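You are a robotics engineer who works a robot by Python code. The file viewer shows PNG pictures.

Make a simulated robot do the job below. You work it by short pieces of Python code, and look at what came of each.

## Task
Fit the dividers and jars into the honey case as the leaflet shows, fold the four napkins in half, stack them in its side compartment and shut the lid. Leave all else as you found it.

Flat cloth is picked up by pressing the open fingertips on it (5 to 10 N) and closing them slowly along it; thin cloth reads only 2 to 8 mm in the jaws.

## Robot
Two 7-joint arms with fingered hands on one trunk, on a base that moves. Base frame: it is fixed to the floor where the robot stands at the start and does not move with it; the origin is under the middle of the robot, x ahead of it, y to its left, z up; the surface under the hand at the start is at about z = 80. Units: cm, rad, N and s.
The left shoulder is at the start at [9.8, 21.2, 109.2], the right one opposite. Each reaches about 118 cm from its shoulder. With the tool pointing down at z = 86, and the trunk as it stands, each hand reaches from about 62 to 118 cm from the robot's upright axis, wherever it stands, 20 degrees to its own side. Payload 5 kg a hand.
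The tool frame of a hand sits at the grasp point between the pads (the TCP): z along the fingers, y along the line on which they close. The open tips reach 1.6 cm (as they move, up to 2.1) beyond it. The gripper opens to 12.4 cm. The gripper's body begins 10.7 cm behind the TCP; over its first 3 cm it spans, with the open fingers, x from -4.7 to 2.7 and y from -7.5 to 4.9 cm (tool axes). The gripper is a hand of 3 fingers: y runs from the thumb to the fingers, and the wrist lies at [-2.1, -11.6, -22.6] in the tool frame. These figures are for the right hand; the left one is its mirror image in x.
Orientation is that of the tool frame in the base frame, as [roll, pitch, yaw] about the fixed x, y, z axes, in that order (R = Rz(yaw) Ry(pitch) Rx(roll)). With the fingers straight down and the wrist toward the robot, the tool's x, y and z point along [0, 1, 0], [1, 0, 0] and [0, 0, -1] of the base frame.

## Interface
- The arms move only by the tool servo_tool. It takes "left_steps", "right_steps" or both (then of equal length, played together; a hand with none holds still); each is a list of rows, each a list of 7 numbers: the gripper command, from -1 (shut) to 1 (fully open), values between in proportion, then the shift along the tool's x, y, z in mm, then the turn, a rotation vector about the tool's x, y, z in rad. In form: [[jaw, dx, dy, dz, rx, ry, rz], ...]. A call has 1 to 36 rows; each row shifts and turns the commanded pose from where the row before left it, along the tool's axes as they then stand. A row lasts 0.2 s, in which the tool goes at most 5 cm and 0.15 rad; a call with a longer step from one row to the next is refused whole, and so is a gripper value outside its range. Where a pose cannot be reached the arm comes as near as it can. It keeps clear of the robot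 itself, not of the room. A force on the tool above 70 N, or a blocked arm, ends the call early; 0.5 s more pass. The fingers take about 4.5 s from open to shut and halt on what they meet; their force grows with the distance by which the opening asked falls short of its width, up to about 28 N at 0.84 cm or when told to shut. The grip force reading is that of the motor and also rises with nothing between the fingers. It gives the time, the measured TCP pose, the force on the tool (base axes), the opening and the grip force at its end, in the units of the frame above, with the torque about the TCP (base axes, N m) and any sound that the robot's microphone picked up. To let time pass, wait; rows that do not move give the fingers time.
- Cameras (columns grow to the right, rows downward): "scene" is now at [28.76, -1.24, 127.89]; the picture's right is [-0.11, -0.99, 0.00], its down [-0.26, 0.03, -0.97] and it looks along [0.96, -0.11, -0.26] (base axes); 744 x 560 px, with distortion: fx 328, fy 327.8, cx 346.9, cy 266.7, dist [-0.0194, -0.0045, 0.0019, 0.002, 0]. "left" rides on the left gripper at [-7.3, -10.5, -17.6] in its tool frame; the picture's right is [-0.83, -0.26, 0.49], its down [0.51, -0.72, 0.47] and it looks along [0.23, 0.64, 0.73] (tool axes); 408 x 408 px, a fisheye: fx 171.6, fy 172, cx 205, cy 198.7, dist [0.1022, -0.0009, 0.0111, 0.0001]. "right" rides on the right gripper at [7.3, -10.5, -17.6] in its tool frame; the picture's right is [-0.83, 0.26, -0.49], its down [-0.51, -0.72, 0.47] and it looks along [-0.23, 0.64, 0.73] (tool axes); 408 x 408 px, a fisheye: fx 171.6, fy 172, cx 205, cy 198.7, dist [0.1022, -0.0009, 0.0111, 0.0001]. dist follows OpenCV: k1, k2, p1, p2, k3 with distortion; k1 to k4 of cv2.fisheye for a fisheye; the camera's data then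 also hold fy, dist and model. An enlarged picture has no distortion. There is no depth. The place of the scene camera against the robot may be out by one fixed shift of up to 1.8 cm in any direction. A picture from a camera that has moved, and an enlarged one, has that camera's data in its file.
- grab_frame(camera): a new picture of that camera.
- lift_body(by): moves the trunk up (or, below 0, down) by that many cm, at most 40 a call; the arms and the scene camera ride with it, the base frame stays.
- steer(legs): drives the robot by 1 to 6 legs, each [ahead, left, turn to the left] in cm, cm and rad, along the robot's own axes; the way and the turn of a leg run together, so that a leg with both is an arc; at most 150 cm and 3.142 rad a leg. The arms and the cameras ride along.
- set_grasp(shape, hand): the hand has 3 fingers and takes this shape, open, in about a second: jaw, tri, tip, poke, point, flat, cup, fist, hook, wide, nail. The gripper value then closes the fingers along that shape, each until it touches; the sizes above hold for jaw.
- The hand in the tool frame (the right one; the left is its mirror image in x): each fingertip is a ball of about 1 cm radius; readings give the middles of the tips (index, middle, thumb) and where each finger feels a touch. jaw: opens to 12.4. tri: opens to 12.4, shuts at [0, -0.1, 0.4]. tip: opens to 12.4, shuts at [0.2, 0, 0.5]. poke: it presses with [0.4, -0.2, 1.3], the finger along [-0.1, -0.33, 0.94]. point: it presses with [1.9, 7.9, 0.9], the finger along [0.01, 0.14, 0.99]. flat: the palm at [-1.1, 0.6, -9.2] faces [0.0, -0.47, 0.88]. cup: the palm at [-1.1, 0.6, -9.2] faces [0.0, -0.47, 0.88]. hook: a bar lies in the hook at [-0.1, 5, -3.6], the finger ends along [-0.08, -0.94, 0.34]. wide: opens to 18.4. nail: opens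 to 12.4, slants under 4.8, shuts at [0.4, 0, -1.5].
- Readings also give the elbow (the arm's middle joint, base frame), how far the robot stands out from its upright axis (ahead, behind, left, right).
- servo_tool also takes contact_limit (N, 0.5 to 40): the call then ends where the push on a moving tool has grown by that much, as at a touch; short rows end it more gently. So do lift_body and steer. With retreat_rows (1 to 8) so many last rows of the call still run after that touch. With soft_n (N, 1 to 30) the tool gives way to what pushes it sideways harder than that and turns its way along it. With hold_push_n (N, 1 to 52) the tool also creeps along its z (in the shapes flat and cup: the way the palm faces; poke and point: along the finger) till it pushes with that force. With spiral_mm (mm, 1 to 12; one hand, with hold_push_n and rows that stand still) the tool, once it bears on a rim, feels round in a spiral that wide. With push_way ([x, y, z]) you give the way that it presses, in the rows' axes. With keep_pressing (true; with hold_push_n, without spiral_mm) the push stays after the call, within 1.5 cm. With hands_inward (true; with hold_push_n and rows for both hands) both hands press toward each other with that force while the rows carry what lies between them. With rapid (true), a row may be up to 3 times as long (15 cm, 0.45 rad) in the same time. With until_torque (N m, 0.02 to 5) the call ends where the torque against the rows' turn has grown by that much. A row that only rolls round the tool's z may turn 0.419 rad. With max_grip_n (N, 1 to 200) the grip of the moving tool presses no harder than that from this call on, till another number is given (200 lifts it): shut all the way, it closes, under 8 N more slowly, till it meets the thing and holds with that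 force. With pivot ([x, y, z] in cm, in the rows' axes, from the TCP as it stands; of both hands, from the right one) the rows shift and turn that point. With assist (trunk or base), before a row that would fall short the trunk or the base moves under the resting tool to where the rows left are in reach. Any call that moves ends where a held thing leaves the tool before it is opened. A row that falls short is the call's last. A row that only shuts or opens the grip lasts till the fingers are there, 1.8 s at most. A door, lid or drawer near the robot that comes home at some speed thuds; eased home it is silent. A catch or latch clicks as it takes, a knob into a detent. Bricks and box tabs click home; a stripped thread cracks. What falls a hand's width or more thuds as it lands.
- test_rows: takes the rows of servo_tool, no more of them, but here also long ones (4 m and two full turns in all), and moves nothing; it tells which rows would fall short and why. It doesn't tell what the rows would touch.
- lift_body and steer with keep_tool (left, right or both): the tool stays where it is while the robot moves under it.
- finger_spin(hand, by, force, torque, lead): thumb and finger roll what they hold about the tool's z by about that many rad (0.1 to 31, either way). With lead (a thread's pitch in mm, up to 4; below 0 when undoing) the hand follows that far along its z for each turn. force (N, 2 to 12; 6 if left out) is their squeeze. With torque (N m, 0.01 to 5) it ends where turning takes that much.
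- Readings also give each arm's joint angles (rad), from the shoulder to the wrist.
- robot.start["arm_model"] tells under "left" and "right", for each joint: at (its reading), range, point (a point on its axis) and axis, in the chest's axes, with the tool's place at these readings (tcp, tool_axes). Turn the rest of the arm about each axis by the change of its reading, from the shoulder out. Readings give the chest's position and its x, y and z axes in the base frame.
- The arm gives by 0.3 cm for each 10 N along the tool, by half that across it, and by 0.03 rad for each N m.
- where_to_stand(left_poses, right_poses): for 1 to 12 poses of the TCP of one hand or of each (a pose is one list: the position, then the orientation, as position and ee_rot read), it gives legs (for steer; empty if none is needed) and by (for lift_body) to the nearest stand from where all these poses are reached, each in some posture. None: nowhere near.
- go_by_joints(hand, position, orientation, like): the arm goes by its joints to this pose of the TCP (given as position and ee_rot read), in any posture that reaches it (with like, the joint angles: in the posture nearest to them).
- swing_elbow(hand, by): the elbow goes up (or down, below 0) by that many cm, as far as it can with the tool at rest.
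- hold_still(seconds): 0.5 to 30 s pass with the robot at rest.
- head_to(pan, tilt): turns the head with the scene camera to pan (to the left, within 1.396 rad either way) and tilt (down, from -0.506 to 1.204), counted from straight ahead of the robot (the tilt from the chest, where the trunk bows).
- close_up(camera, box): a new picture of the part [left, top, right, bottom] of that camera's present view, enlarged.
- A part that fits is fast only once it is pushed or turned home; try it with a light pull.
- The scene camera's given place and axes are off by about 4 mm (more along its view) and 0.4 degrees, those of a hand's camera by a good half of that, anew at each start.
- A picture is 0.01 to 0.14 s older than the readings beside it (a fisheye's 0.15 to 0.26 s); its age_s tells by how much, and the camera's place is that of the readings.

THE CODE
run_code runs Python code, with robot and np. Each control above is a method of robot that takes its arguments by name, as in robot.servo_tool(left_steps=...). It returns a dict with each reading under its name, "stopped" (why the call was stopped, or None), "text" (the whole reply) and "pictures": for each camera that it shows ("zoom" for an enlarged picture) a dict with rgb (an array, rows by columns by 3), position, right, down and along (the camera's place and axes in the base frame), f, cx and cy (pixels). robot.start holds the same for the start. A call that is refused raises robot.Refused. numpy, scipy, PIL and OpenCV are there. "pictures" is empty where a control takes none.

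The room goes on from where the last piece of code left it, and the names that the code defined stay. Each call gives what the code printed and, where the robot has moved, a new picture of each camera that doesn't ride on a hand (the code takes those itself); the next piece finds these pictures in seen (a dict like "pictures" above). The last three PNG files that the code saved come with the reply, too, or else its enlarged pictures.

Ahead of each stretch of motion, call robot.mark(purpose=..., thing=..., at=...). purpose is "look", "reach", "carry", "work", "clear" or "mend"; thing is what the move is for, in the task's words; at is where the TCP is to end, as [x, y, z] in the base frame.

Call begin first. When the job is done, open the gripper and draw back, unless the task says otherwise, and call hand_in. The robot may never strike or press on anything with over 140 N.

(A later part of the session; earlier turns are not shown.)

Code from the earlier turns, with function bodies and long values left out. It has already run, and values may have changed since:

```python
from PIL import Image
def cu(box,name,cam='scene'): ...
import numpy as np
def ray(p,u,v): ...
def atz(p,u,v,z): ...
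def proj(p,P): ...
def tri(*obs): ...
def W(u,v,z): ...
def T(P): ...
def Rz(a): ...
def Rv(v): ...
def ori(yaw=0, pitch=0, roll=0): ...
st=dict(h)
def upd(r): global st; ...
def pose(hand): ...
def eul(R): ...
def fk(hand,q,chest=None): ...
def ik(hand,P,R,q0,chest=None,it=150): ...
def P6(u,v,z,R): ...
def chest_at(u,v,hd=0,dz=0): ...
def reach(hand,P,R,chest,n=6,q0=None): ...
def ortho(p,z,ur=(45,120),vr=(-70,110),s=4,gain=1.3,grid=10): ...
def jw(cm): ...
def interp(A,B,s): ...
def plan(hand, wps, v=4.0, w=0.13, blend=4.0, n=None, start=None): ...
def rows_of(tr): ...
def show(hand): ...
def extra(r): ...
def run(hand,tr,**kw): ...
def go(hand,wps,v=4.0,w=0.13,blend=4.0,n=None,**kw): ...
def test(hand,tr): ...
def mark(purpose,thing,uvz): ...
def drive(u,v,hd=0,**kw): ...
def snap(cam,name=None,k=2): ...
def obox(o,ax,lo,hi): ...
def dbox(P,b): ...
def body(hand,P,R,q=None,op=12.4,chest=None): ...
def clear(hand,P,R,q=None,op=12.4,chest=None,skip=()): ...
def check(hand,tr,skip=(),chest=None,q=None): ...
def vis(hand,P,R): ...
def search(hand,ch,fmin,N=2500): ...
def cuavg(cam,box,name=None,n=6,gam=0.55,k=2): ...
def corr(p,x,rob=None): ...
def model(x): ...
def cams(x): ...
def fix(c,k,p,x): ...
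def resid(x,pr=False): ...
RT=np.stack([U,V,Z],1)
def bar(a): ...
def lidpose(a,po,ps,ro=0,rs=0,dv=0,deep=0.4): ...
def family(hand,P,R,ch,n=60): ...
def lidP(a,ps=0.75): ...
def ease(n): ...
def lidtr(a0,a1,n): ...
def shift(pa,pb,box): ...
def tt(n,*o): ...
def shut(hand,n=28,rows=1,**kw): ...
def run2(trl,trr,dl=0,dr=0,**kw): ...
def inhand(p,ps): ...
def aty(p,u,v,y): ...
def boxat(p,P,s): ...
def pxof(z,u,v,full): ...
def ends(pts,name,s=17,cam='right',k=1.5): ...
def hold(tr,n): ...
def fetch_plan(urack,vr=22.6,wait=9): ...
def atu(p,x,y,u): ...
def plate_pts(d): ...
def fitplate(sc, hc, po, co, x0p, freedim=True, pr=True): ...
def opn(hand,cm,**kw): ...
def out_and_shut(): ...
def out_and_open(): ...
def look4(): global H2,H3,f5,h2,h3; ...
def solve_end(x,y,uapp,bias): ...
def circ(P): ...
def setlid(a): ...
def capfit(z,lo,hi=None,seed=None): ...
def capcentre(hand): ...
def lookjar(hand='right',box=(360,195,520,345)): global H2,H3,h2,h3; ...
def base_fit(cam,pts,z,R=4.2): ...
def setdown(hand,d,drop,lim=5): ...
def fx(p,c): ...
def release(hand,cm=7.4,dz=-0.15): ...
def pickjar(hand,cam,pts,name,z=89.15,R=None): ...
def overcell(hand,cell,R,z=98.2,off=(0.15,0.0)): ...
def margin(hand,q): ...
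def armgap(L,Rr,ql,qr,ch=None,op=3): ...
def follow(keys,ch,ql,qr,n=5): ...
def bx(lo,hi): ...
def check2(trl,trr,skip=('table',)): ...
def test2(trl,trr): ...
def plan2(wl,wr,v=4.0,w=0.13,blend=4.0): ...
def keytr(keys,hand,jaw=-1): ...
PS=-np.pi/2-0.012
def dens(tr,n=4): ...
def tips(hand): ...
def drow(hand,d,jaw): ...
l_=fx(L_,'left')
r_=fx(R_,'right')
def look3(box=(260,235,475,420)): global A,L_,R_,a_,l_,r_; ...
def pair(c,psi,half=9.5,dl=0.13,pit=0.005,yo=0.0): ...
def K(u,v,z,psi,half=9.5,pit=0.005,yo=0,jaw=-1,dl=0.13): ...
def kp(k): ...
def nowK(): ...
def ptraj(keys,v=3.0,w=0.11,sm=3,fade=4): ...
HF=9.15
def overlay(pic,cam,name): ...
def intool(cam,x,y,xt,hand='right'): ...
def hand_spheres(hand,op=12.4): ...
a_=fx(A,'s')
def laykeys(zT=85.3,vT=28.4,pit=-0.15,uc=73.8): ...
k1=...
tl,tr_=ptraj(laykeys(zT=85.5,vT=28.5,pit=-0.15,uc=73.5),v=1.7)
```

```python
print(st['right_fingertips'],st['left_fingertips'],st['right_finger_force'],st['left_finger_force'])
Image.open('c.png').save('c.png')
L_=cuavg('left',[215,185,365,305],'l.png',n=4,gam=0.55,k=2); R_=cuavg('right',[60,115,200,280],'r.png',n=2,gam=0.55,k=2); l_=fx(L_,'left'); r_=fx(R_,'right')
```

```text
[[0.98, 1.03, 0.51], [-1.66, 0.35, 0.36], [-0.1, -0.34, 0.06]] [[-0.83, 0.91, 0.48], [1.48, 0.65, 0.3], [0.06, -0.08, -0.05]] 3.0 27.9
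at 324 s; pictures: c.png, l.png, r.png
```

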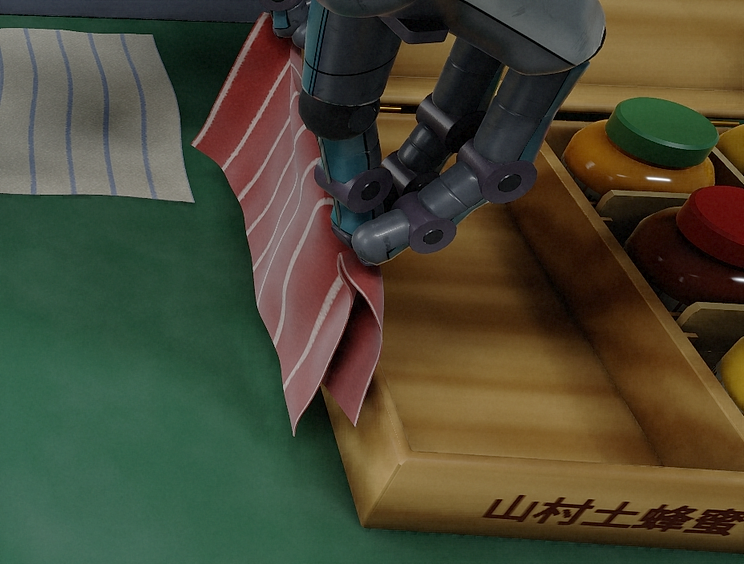

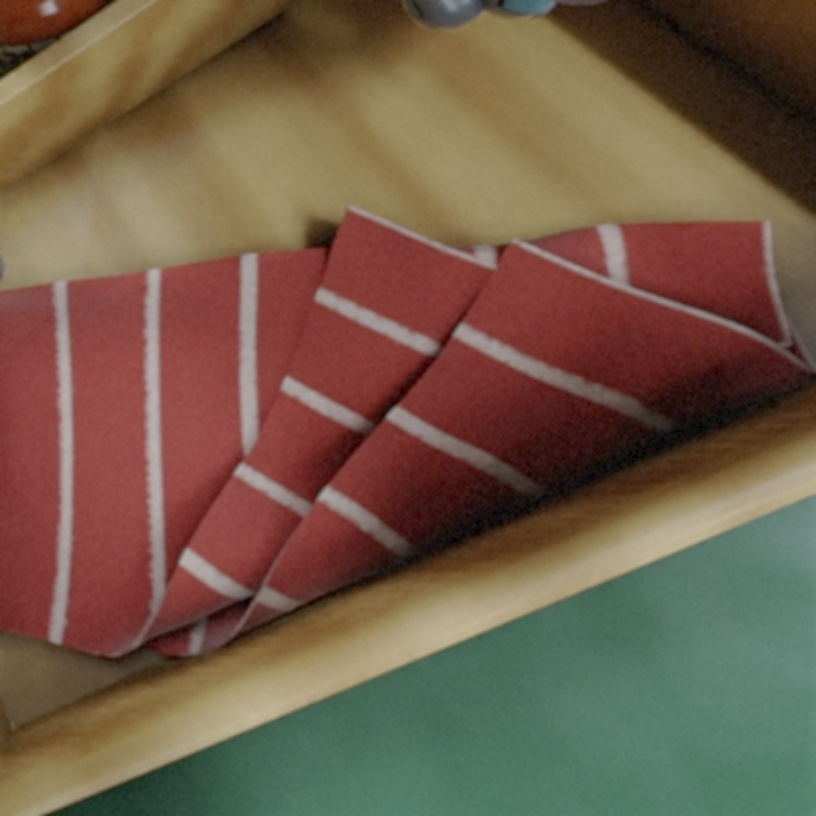

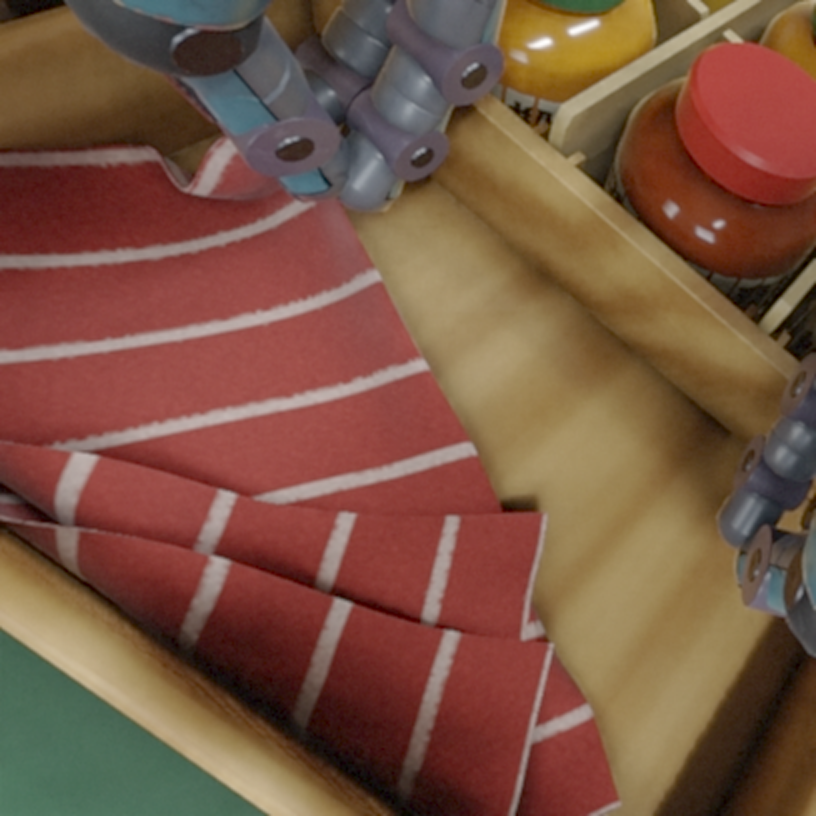

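```python
Lf=snap('left'); Rf=snap('right'); lf=fx(Lf,'left'); rf=fx(Rf,'right')
a=ortho(l_,80.9,(57,91),(20,42),s=22,gain=1.0,grid=2); b=ortho(r_,80.9,(57,91),(20,42),s=22,gain=1.0,grid=2)
Image.fromarray(np.hstack([a,b])).save('a.png')
tt('flap A corner',(l_,349,207),(r_,546,513)); tt('flap B corner',(l_,514,239),(r_,553,644)); tt('fold near end',(l_,769,221),(r_,620,803))
tt('fold s5',(l_,250,253),(r_,474,450)); tt('fold s4',(l_,154,268),(r_,427,365)); tt('fold s3',(l_,61,282),(r_,378,274)); tt('fold s8',(l_,611,225),(r_,591,712))
print(T(l_['position']),T(r_['position']))
```

```text
flap A corner [70.4  30.94 81.12] [0.41, 0.41]
flap B corner [67.39 34.07 80.75] [0.41, 0.41]
fold near end [62.64 36.59 80.85] [0.41, 0.41]
fold s5 [73.79 30.49 80.4 ] [0.36, 0.36]
fold s4 [76.87 29.41 81.18] [0.37, 0.37]
fold s3 [79.92 28.37 82.21] [0.4, 0.4]
fold s8 [64.91 34.91 79.92] [0.4, 0.4]
[ 75.98  36.67 105.  ] [ 68.76  37.3  104.89]
at 324 s; pictures: a.png
```

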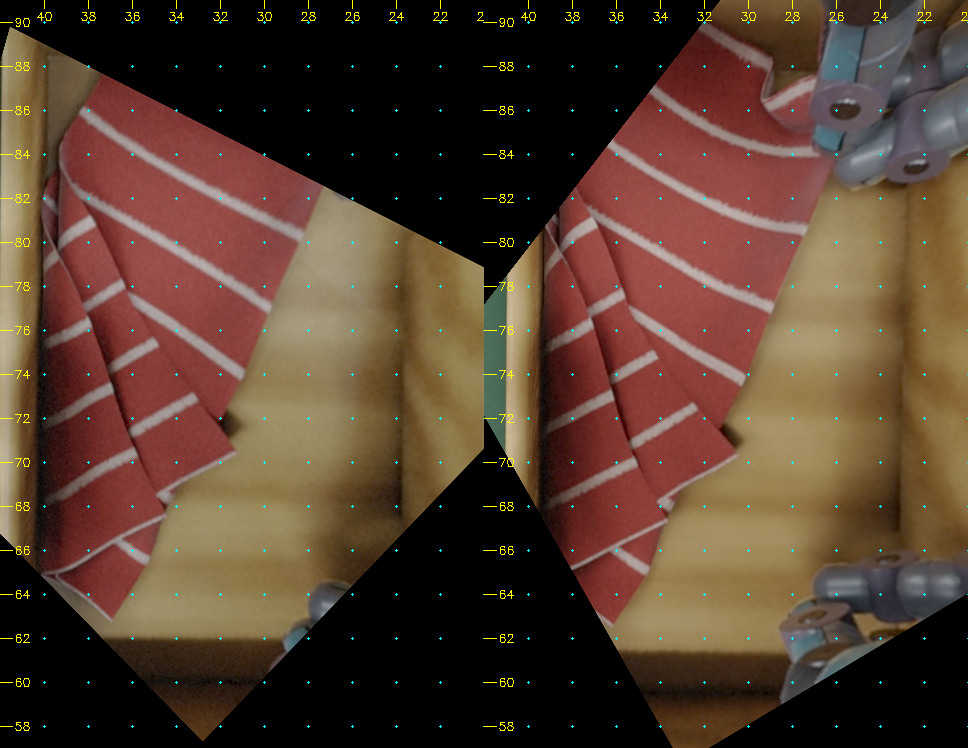

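```python
pl=T(pose('left')[0]); pr=T(pose('right')[0])
wl=[((81,29.5,97),ori(-1.5,0)),((78,32,112.5),ori(-1.25,0)),((75,48,113.5),ori(-0.7,0)),((74,66,110.5),ori(-0.1,0))]
wr=[((63.5,28,94),ori(-1.3,0),jw(2)),((63,17,100),ori(-0.7,0),jw(5)),((66,12,100),ori(0,0,0.3),jw(6))]
trl=plan('left',wl,v=3.0,w=0.1,blend=6); trr=plan('right',wr,v=3.5,w=0.13,blend=4)
print(len(trl),len(trr))
n=max(len(trl),len(trr)); pad=lambda t,n:t+[t[-1]]*(n-len(t))
check2(pad(trl,n),pad(trr,n)); test2(pad(trl,n),pad(trr,n))
# a later side grasp by the right hand
for rol in(0.9,1.2,1.5):
    t2=[(*pose('right'),-1),trr[-1],(W(74,57,93),ori(0.05,0,rol),0)]
    print(rol,T(t2[-1][1][:,2]),robot.test_rows(right_steps=rows_of(t2))['text'].split('\n')[0])
```

```text
23 16
22 rows; ik err 0.02 {'lid': 3.3, 'wR': 3.1, 'part': 1.3, 'pML': 4.6, 'pRL': 1.0} q [ 2.65  0.76 -1.56  2.05  1.42 -1.47  1.21]
22 rows; ik err 0.02 {'wF': 2.7, 'part': 2.0, 'pFL': 1.2, 'pML': 4.7} q [ 2.97  1.7  -2.    2.07 -1.51  1.2  -2.63]
arm gap 1.8
every row is in reach
left fingertips at the last pose, as now bent (base frame): [[93.4, 33.2, 110.1], [94.2, 35.4, 110.3], [92.9, 34.4, 110.6]]
right fingertips at the last pose, as now bent (base frame): [[67.1, -12.2, 99.9], [65.6, -14.5, 99.2], [65.8, -13.0, 99.9]]
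0.9 [-0.04  0.78 -0.62] right hand would fall short: row 2 (row 2: the arm would meet the other arm; short by 7.4 cm and 0.087 rad; the last pose is in reach with the trunk moved by 5.0 cm; with assist the robot looks for a place from which the rows are in reach)
1.2 [-0.05  0.93 -0.36] every row is in reach
1.5 [-0.05  1.   -0.07] every row is in reach
at 324 s; pictures: scene
```

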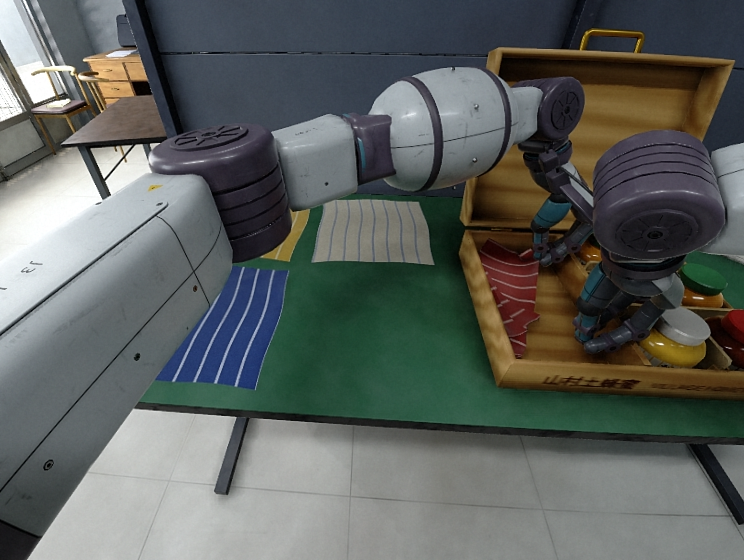

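```python
wr=[((63.0,27.5,95),ori(-1.3,0),jw(2)),((61,19,100),ori(-0.7,0,0.1),jw(5)),((68,30,100),ori(0,0,0.7),jw(7))]
trr=plan('right',wr,v=3.5,w=0.13,blend=4,n=len(trl)-1)
check2(trl,trr); test2(trl,trr)
mark('mend','red napkin',(74,66,110.5))
run2(trl,trr)
A=cuavg('scene',(190,70,480,370),'a.png',n=1,gam=0.8,k=1); a_=fx(A,'s')
R_=snap('right','r.png'); L_=snap('left','l.png')
```

```text
22 rows; ik err 0.02 {'lid': 3.3, 'wR': 3.1, 'part': 1.3, 'pML': 4.6, 'pRL': 1.0} q [ 2.65  0.76 -1.56  2.05  1.42 -1.47  1.21]
22 rows; ik err 0.01 {'wF': 2.6, 'part': 2.0, 'pFL': 1.2, 'pML': 4.7} q [ 2.88  1.57 -2.09  2.21 -1.41  0.79 -2.26]
arm gap 1.6
every row is in reach
left fingertips at the last pose, as now bent (base frame): [[93.4, 33.2, 110.1], [94.2, 35.4, 110.3], [92.9, 34.4, 110.6]]
right fingertips at the last pose, as now bent (base frame): [[75.5, 3.8, 100.4], [74.1, 2.0, 98.6], [74.2, 3.1, 99.9]]
  > left joints allow a turn about the tool's z of: [3.665, -2.094]
  > right joints allow a turn about the tool's z of: [5.585, -0.349]
left t 329.5 uvz [ 73.98  65.87 110.69] y [ 0.99 -0.1   0.  ] z [ 0.    0.01 -1.  ] F [-0.21 -0.83 -0.3 ] Tq [ 0.12 -0.02  0.06] open 0.0 grip 28.0 elbow [ 48.73 110.44 125.59] q [ 2.65  0.75 -1.55  2.04  1.41 -1.48  1.2 ] stop None
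right t 329.5 uvz [67.9  30.09 99.92] y [ 1. -0.  0.] z [ 0.    0.65 -0.76] F [0.02 0.22 0.4 ] Tq [-0.08  0.04  0.  ] open 6.9 grip 0.1 elbow [ 19.41  -9.99 109.7 ] q [ 2.54  1.57 -1.75  2.22 -1.42  0.78 -2.26] stop None
at 330 s; pictures: scene, a.png, r.png, l.png
```

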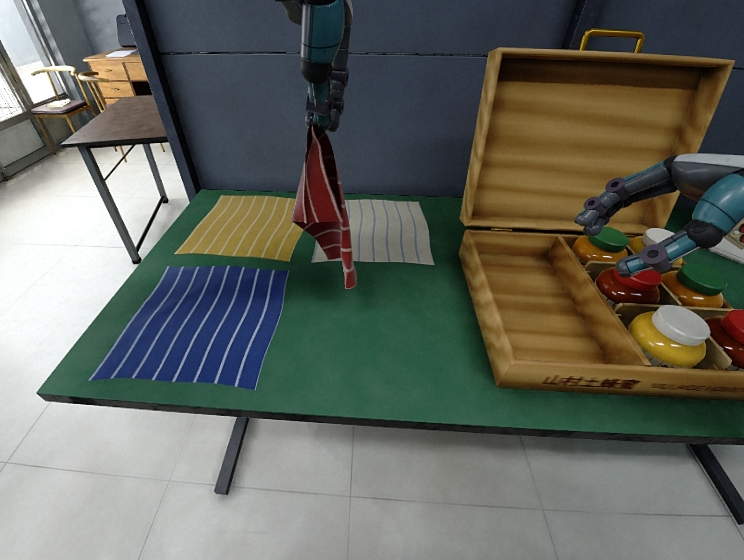

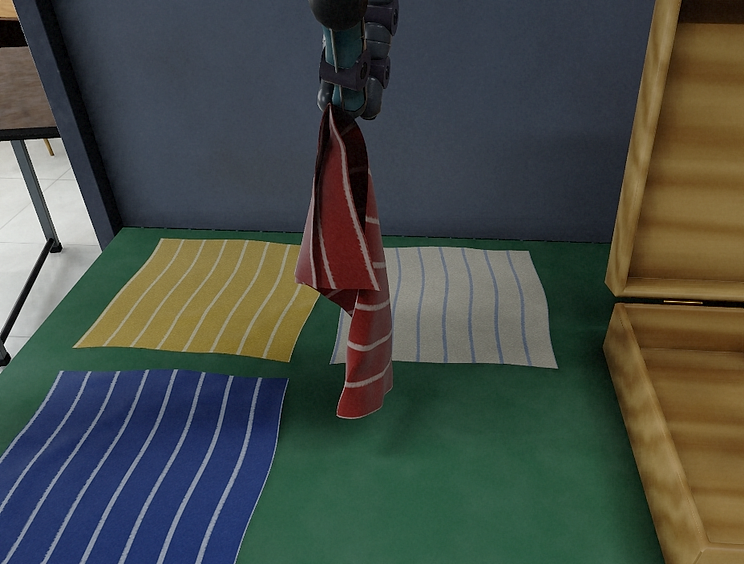

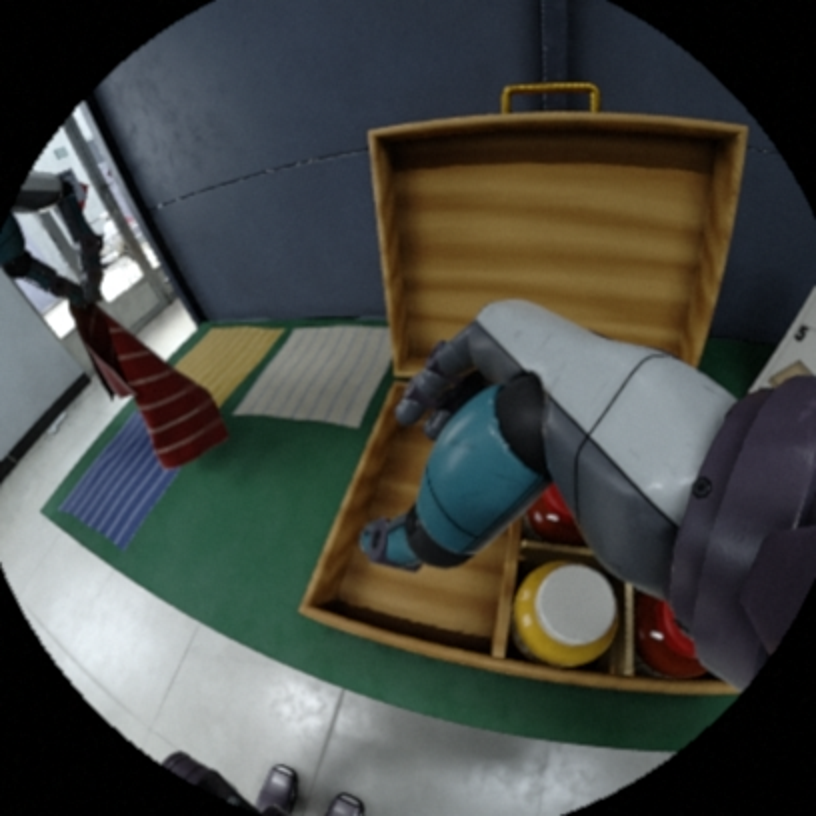

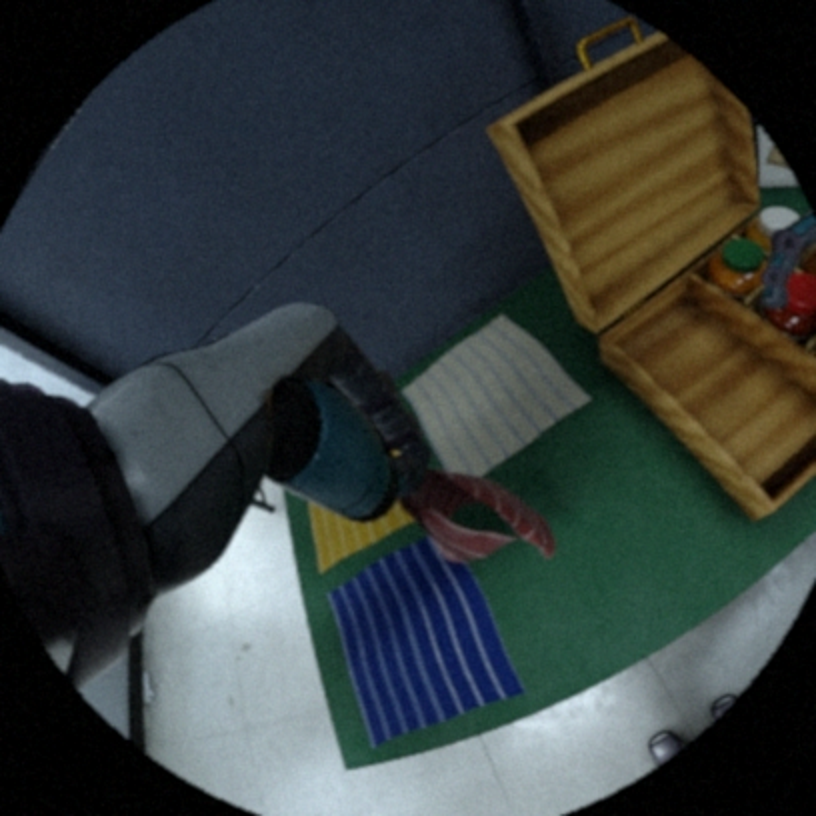

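```python
A=cuavg('scene',(250,110,400,300),'a.png',n=1,gam=0.65,k=2); a_=fx(A,'s')
R_=cuavg('right',[20,135,130,245],'r.png',n=2,gam=0.55,k=2); r_=fx(R_,'right')
L_=cuavg('left',[195,215,285,305],'l.png',n=3,gam=0.55,k=2); l_=fx(L_,'left'); print(A['rgb'].shape)
```

```text
(1128, 1488, 3)
at 334 s; pictures: a.png, r.png, l.png
```

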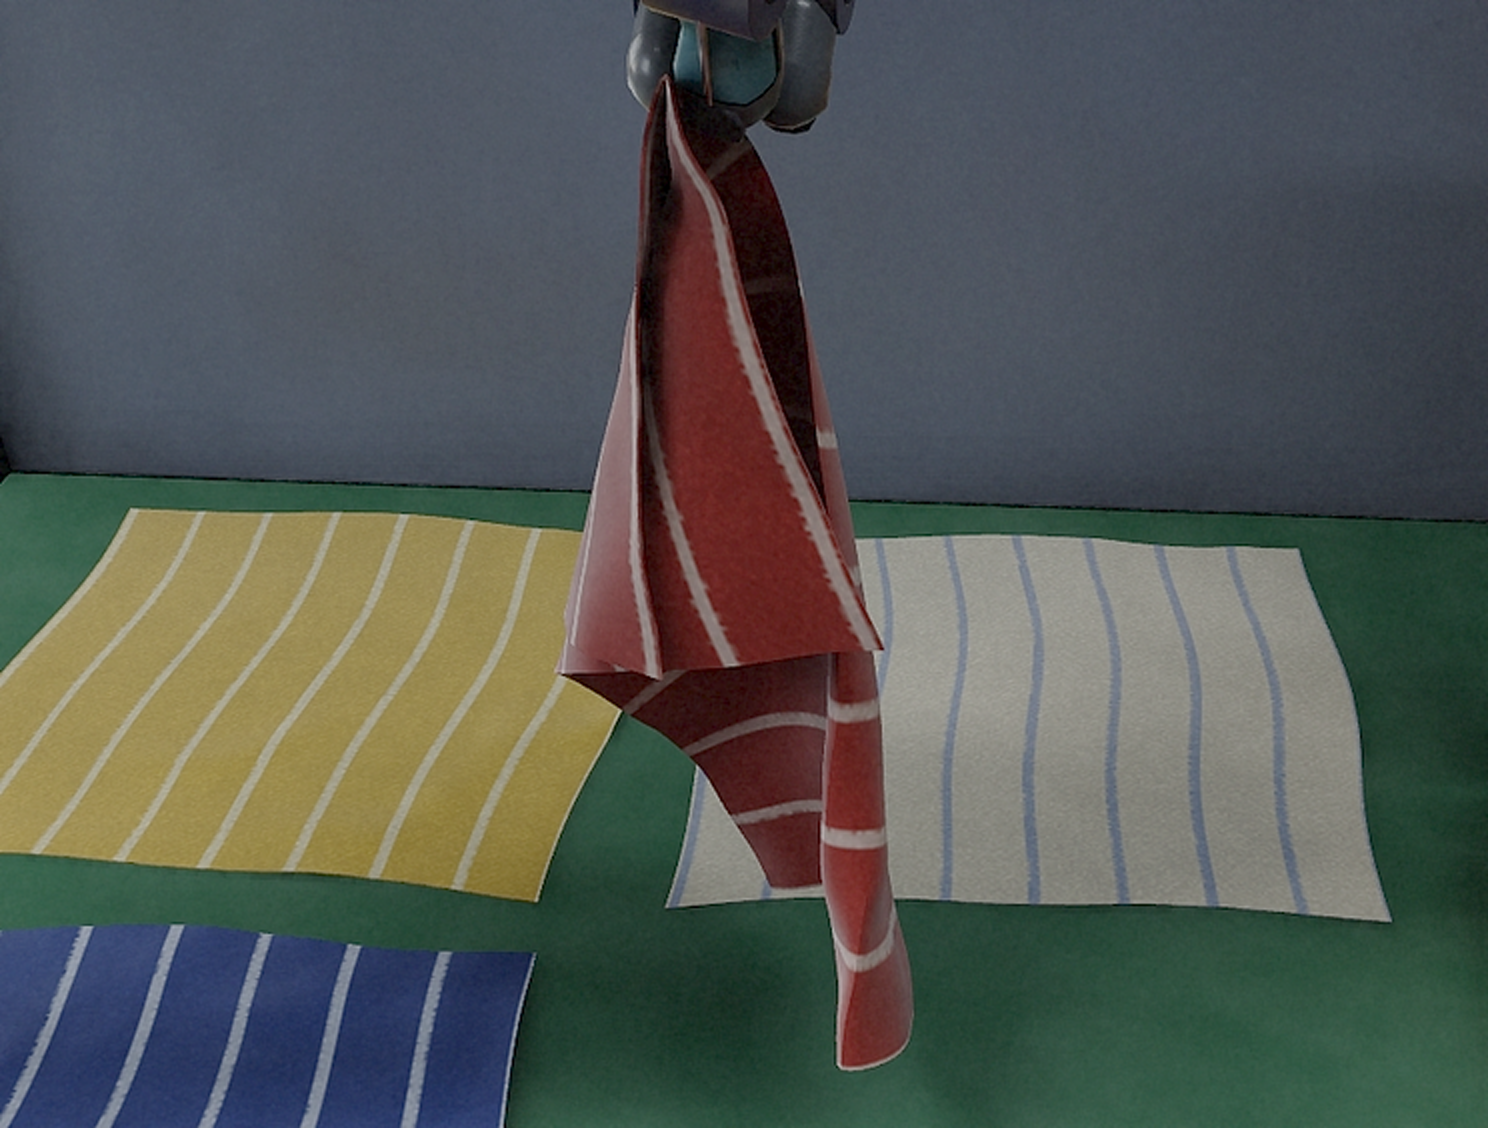

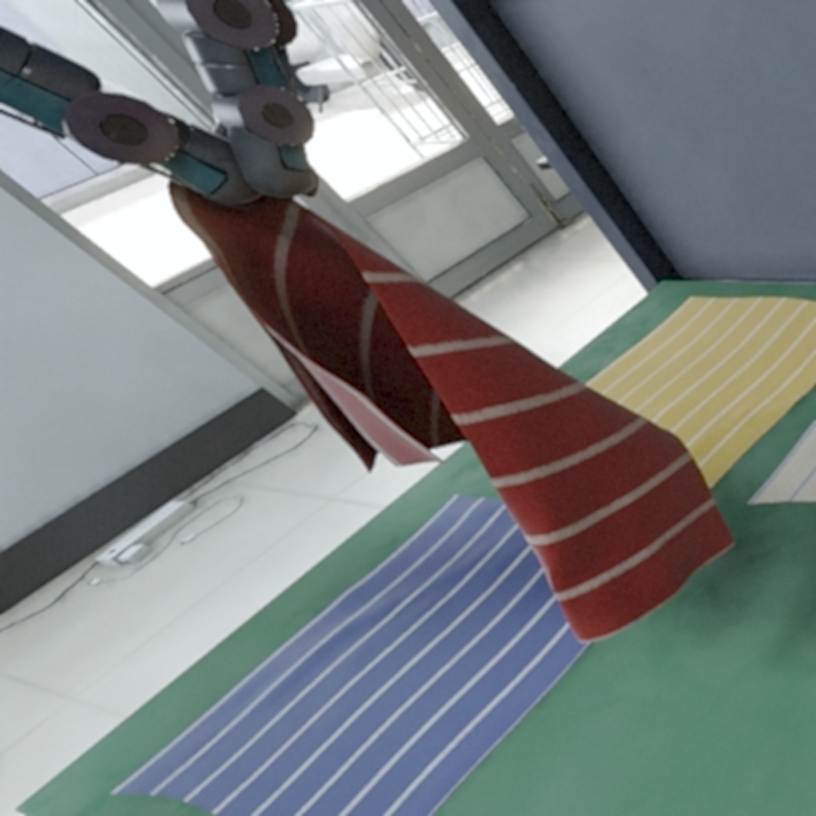

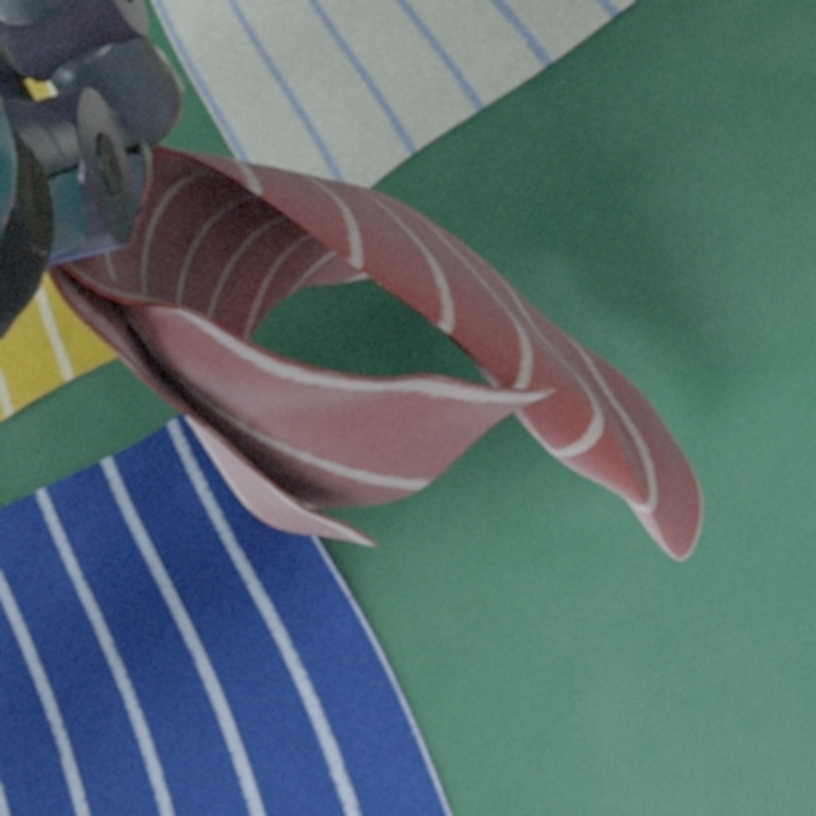

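```python
e0=tt('end',(a_,840,1066),(r_,585,642),(l_,680,561)); e1=tt('s8',(a_,848,965),(r_,556,598),(l_,640,508)); e2=tt('s7',(a_,823,832),(r_,527,541),(l_,558,455))
e3=tt('s6',(a_,828,712),(r_,493,483),(l_,518,388))
print(T(atu(r_,733,543,80)),T(atu(r_,733,543,78)))
tt('B corner',(r_,733,543),(l_,365,277)); tt('A corner',(a_,775,888),(l_,305,285))
tt('B bulge',(a_,912,1030),(l_,700,515),(r_,650,612))
tt('top A corner',(a_,882,648),(r_,438,461),(l_,552,391)); tt('top B corner',(a_,657,678),(r_,372,470),(l_,375,545))
show('left'); print(st['left_fingertips'])
```

```text
end [68.03 63.13 88.33] [0.1, 0.22, 0.28]
s8 [68.86 63.   91.21] [0.03, 0.11, 0.13]
s7 [70.22 63.68 94.1 ] [0.18, 0.16, 0.19]
s6 [71.07 63.46 97.21] [0.15, 0.1, 0.16]
[49.56 92.69 80.76] [49.14 88.29 84.01]
B corner [80.61 68.15 80.87] [0.61, 0.61]
A corner [80.49 67.79 84.39] [1.63, 1.63]
B bulge [69.66 61.57 87.94] [0.32, 1.32, 1.07]
top A corner [69.95 62.36 99.88] [0.11, 0.1, 0.15]
top B corner [69.51 67.35 99.09] [0.04, 0.2, 0.23]
left t 329.5 uvz [ 73.98  65.87 110.69] y [ 0.99 -0.1   0.  ] z [ 0.    0.01 -1.  ] F [-0.21 -0.83 -0.3 ] Tq [ 0.12 -0.02  0.06] open 0.0 grip 28.0 elbow [ 48.73 110.44 125.59] q [ 2.65  0.75 -1.55  2.04  1.41 -1.48  1.2 ] stop None
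[[-0.85, 0.77, 0.46], [1.5, 0.72, 0.4], [0.1, -0.07, 0.08]]
at 334 s; pictures: none, as the robot has not moved
```

```python
xf=(e3-e0)/np.linalg.norm(e3-e0)
def sideR(az):
    z=np.array([np.cos(az),np.sin(az),0]); z=z-xf*(z@xf); z/=np.linalg.norm(z); return RT@np.c_[xf,np.cross(z,xf),z],z
for az in(0.1,0.3,0.5):
    Rg,zg=sideR(az); g=e1+1.3*zg+xf*0.2
    tr=plan('right',[((61,48,97),interp((*pose('right'),0),(W(*g),Rg,0),0.7)[1],jw(6)),(g-5.5*zg,Rg,jw(6)),(g,Rg)],v=4,w=0.13,blend=3)
    print(az,g,zg); check2([(*pose('left'),-1)]*len(tr),tr,skip=()); test('right',tr)
```

```text
0.1 [70.15 63.13 90.98] [ 0.94  0.09 -0.33]
15 rows; ik err 0.00 {} q [ 2.65  0.75 -1.55  2.04  1.41 -1.48  1.2 ]
15 rows; ik err 15.30 {} q [ 2.69 -0.1  -2.26  2.19 -2.01  1.95  1.03]
arm gap 3.6
15 rows
right hand would fall short: row 4, 5, 6, 7, 8, 9, 10, 11, 12, 13, 14 (row 4: joint 4 at its end (1 is at the shoulder); short by 1.2 cm and 0.07 rad; another posture of the arm reaches the last pose; with assist the robot looks for a place from which the rows are in reach)
right fingertips at the last pose, as now bent (base frame): [[87.8, 28.7, 91.5], [87.0, 28.8, 89.2], [89.7, 37.5, 90.7]]
0.3 [70.1  63.4  90.98] [ 0.9   0.3  -0.32]
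14 rows; ik err 0.00 {} q [ 2.65  0.75 -1.55  2.04  1.41 -1.48  1.2 ]
14 rows; ik err 15.23 {} q [ 2.63  0.05 -2.23  2.3  -2.3   1.94  0.94]
arm gap 8.5
14 rows
right hand would fall short: row 4, 5, 6, 7, 8, 9, 10, 11, 12, 13 (row 4: joint 4 at its end (1 is at the shoulder); short by 1.4 cm and 0.07 rad; another posture of the arm reaches the last pose; with assist the robot looks for a place from which the rows are in reach)
right fingertips at the last pose, as now bent (base frame): [[88.7, 28.9, 91.2], [87.9, 29.0, 88.9], [88.9, 38.0, 91.1]]
0.5 [69.99 63.65 91.01] [ 0.82  0.49 -0.3 ]
13 rows; ik err 0.00 {} q [ 2.65  0.75 -1.55  2.04  1.41 -1.48  1.2 ]
13 rows; ik err 14.48 {} q [ 2.45  0.28 -2.13  2.39 -2.69  1.94  0.66]
arm gap 17.0
13 rows
right hand would fall short: row 4, 5, 6, 7, 8, 9, 10, 11, 12 (row 4: joint 4 at its end (1 is at the shoulder); short by 1.5 cm and 0.07 rad; another posture of the arm reaches the last pose; with assist the robot looks for a place from which the rows are in reach)
right fingertips at the last pose, as now bent (base frame): [[89.5, 29.3, 91.0], [88.8, 29.4, 88.7], [87.9, 38.2, 91.4]]
at 334 s; pictures: scene
```

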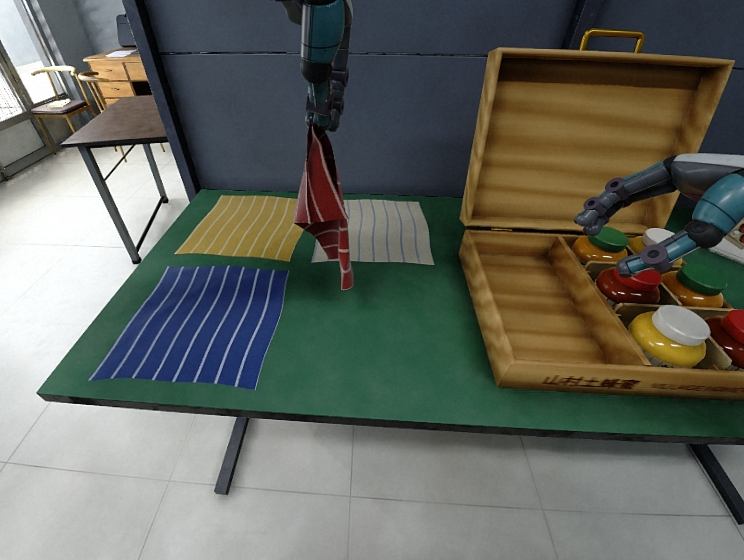

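```python
PL0,RL0=pose('left'); pl=T(PL0)
for phi,du,dv in((0.7,6,-2),(1.0,4,-2),(1.0,0,0),(1.3,2,-2),(1.3,0,0)):
    pl2=pl+[du,dv,2]; Rl2=RT@Rz(phi)@RT.T@RL0
    Rg,zg=sideR(0.2); g=e1+1.3*zg+xf*0.2
    g2=pl2+Rz(phi)@(g-pl); z2=Rz(phi)@zg; Rg2=RT@Rz(phi)@RT.T@Rg
    a,b=plan2([(pl2,Rl2)],[(g2-9*z2,Rg2,jw(6))],v=4,w=0.11)
    b2=b+plan('right',[(g2,Rg2)],start=b[-1])[1:]; a2=pad(a,len(b2))
    print(phi,pl2,g2); check2(a2,b2,skip=()); print(robot.test_rows(left_steps=rows_of(a2),right_steps=rows_of(b2))['text'].split('\n')[0])
```

```text
0.7 [ 79.98  63.87 112.69] [78.71 59.4  92.98]
13 rows; ik err 0.02 {} q [ 2.71  0.5  -1.65  1.78  1.41 -1.81  1.77]
13 rows; ik err 6.36 {'table': 5.8} q [ 2.91  0.28 -2.57  2.32 -2.86  1.23  0.72]
arm gap 16.2
right hand would fall short: row 9, 10, 11, 12, 13 (row 9: joint 4, 5 at its end (1 is at the shoulder); short by 1.0 cm and 0.035 rad; another posture of the arm reaches the last pose; with assist the robot looks for a place from which the rows are in reach)
1.0 [ 77.98  63.87 112.69] [78.09 59.23 92.98]
14 rows; ik err 0.03 {} q [ 2.73  0.44 -1.67  1.75  1.51 -1.97  2.06]
14 rows; ik err 0.03 {'table': 5.9, 'wL': 4.9, 'wF': 3.7, 'part': 4.2, 'pFL': 5.4} q [ 1.45  0.86 -0.98  2.27 -2.86  0.88 -0.83]
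arm gap 16.8
every row is in reach
1.0 [ 73.98  65.87 112.69] [74.09 61.23 92.98]
14 rows; ik err 0.04 {} q [ 2.76  0.51 -1.66  1.87  1.55 -1.99  2.12]
14 rows; ik err 0.04 {'table': 3.3, 'wL': 4.5, 'wF': 3.9, 'part': 5.8} q [ 1.22  0.71 -0.75  2.36 -2.86  1.02 -1.03]
arm gap 16.8
every row is in reach
1.3 [ 75.98  63.87 112.69] [77.46 59.47 92.98]
17 rows; ik err 0.04 {} q [ 2.83  0.38 -1.8   1.71  1.71 -2.01  2.35]
17 rows; ik err 0.03 {'pFL': 5.6} q [ 1.85  1.   -1.41  2.15 -2.63  0.41 -0.87]
arm gap 16.8
every row is in reach
1.3 [ 73.98  65.87 112.69] [75.46 61.47 92.98]
17 rows; ik err 0.04 {} q [ 2.85  0.43 -1.81  1.78  1.73 -2.01  2.37]
17 rows; ik err 0.02 {} q [ 1.86  0.98 -1.43  2.2  -2.73  0.47 -0.77]
arm gap 16.8
every row is in reach
at 334 s; pictures: scene
```

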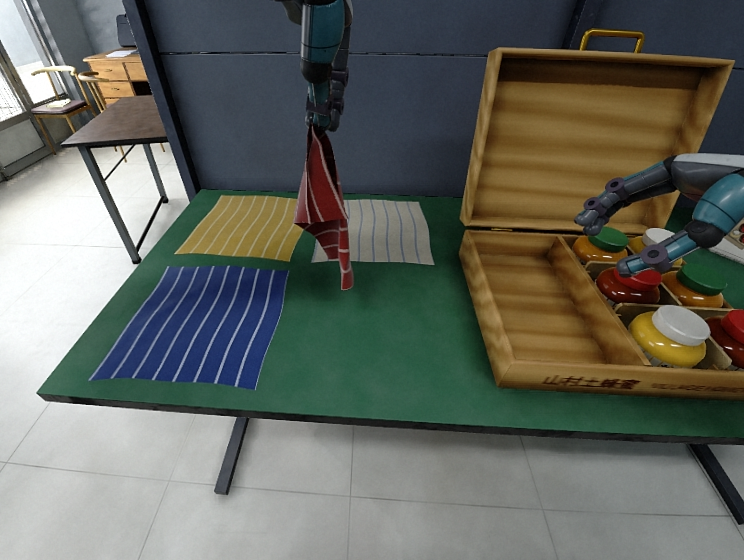

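```python
phi=1.25; pl2=pl+[2.5,-2,2]; Rl2=RT@Rz(phi)@RT.T@RL0
Rg,zg=sideR(0.2); g=e1+1.3*zg+xf*0.2
g2=pl2+Rz(phi)@(g-pl); z2=Rz(phi)@zg; Rg2=RT@Rz(phi)@RT.T@Rg@Rv([0,-0.12,0]); z2=T(Rg2[:,2])
a,b=plan2([(pl2,Rl2)],[(g2-9*z2,Rg2,jw(6))],v=4,w=0.1); check2(a,b,skip=()); test2(a,b)
mark('mend','red napkin',g2)
run2(a,b)
def look_hang():
    global A,a_,R_,r_,L_,l_
    A=cuavg('scene',(280,100,480,300),'a.png',n=1,gam=0.65,k=1); a_=fx(A,'s')
    R_=cuavg('right',[60,130,230,330],'r.png',n=1,gam=0.55,k=2); r_=fx(R_,'right')
    L_=cuavg('left',[195,200,310,315],'l.png',n=2,gam=0.55,k=2); l_=fx(L_,'left')
look_hang(); print(g2,z2,st['left_fingertips'])
```

```text
14 rows; ik err 0.03 {} q [ 2.81  0.39 -1.77  1.71  1.67 -2.01  2.3 ]
14 rows; ik err 0.04 {} q [ 2.21  1.17 -1.68  2.21 -2.36  0.4  -1.03]
arm gap 16.6
every row is in reach
left fingertips at the last pose, as now bent (base frame): [[95.7, 31.6, 112.2], [94.1, 33.2, 112.2], [94.4, 31.6, 112.6]]
right fingertips at the last pose, as now bent (base frame): [[94.5, 18.3, 97.2], [94.1, 17.4, 95.1], [86.3, 22.1, 96.9]]
  > left joints allow a turn about the tool's z of: [4.363, -1.222]
  > right joints allow a turn about the tool's z of: [5.934, -0.175]
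  > stopped in row 10 (left hand): the held thing left the tool; the commanded pose is now the measured one
left t 336.7 uvz [ 75.61  64.54 111.98] y [ 0.75  0.66 -0.  ] z [-0. -0. -1.] F [-0.   -0.54 -0.1 ] Tq [0.07 0.02 0.03] open 0.0 grip 11.2 elbow [ 52.72 100.74 130.99] q [ 2.73  0.51 -1.65  1.87  1.48 -1.9   1.96] stop stopped in row 10 (left hand): the held thing left the tool; the commanded pose is now the measured one
right t 336.7 uvz [73.7  44.18 97.88] y [ 1.   -0.08 -0.01] z [ 0.06  0.83 -0.56] F [-0.26  0.11  0.3 ] Tq [-0.04  0.02 -0.03] open 6.32 grip 0.0 elbow [ 31.12  -7.54 111.6 ] q [ 2.41  1.32 -1.81  2.23 -1.89  0.44 -1.56] stop stopped in row 10 (left hand): the held thing left the tool; the commanded pose is now the measured one
[77.74 59.4  92.98] [ 0.1   0.9  -0.43] [[-1.01, 0.78, 0.37], [1.45, 0.68, 0.31], [0.2, -0.1, -0.03]]
at 337 s; pictures: scene, a.png, r.png, l.png
```

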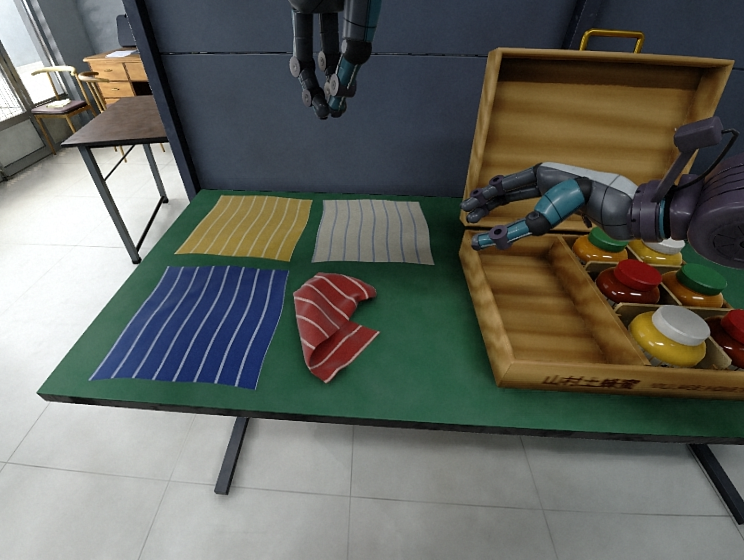

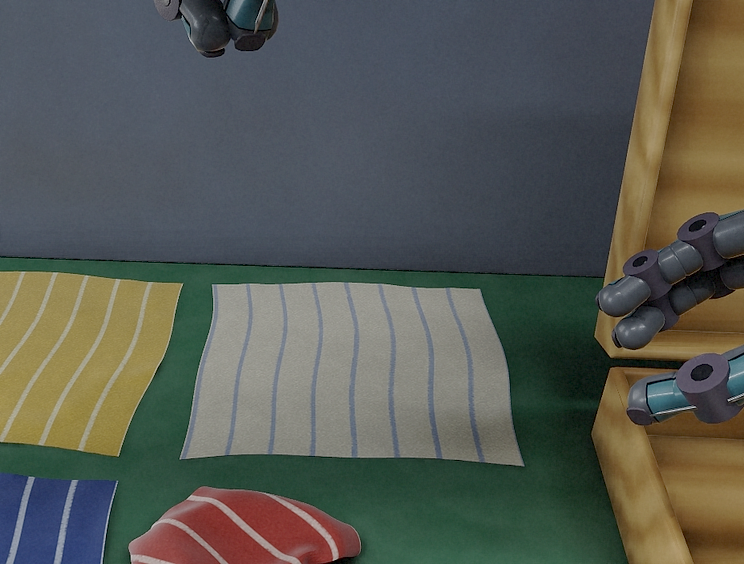

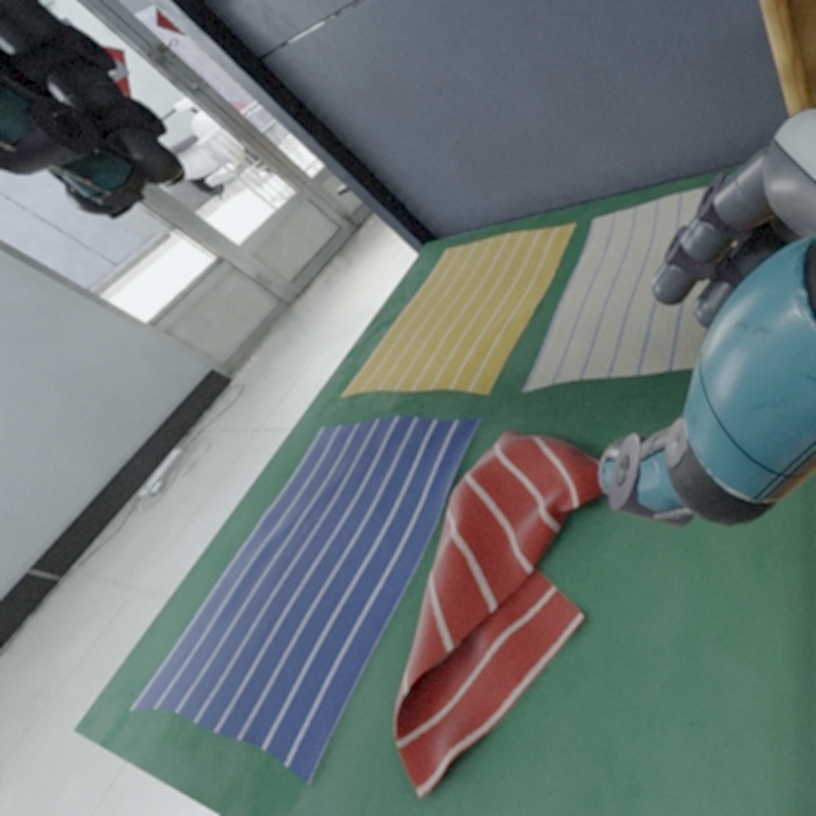

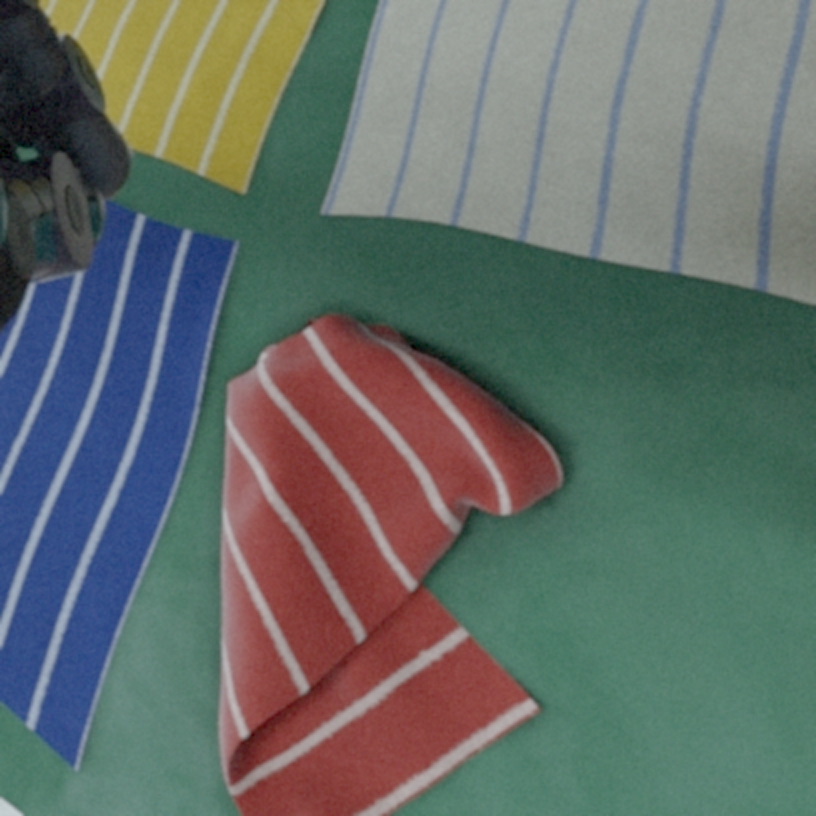

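```python
A=cuavg('scene',(275,262,400,392),'a.png',n=3,gam=0.65,k=2); a_=fx(A,'s')
R_=cuavg('right',[120,240,210,335],'r.png',n=3,gam=0.6,k=2); r_=fx(R_,'right')
L_=cuavg('left',[212,238,292,328],'l.png',n=4,gam=0.6,k=2); l_=fx(L_,'left')
```

```text
at 337 s; pictures: a.png, r.png, l.png
```

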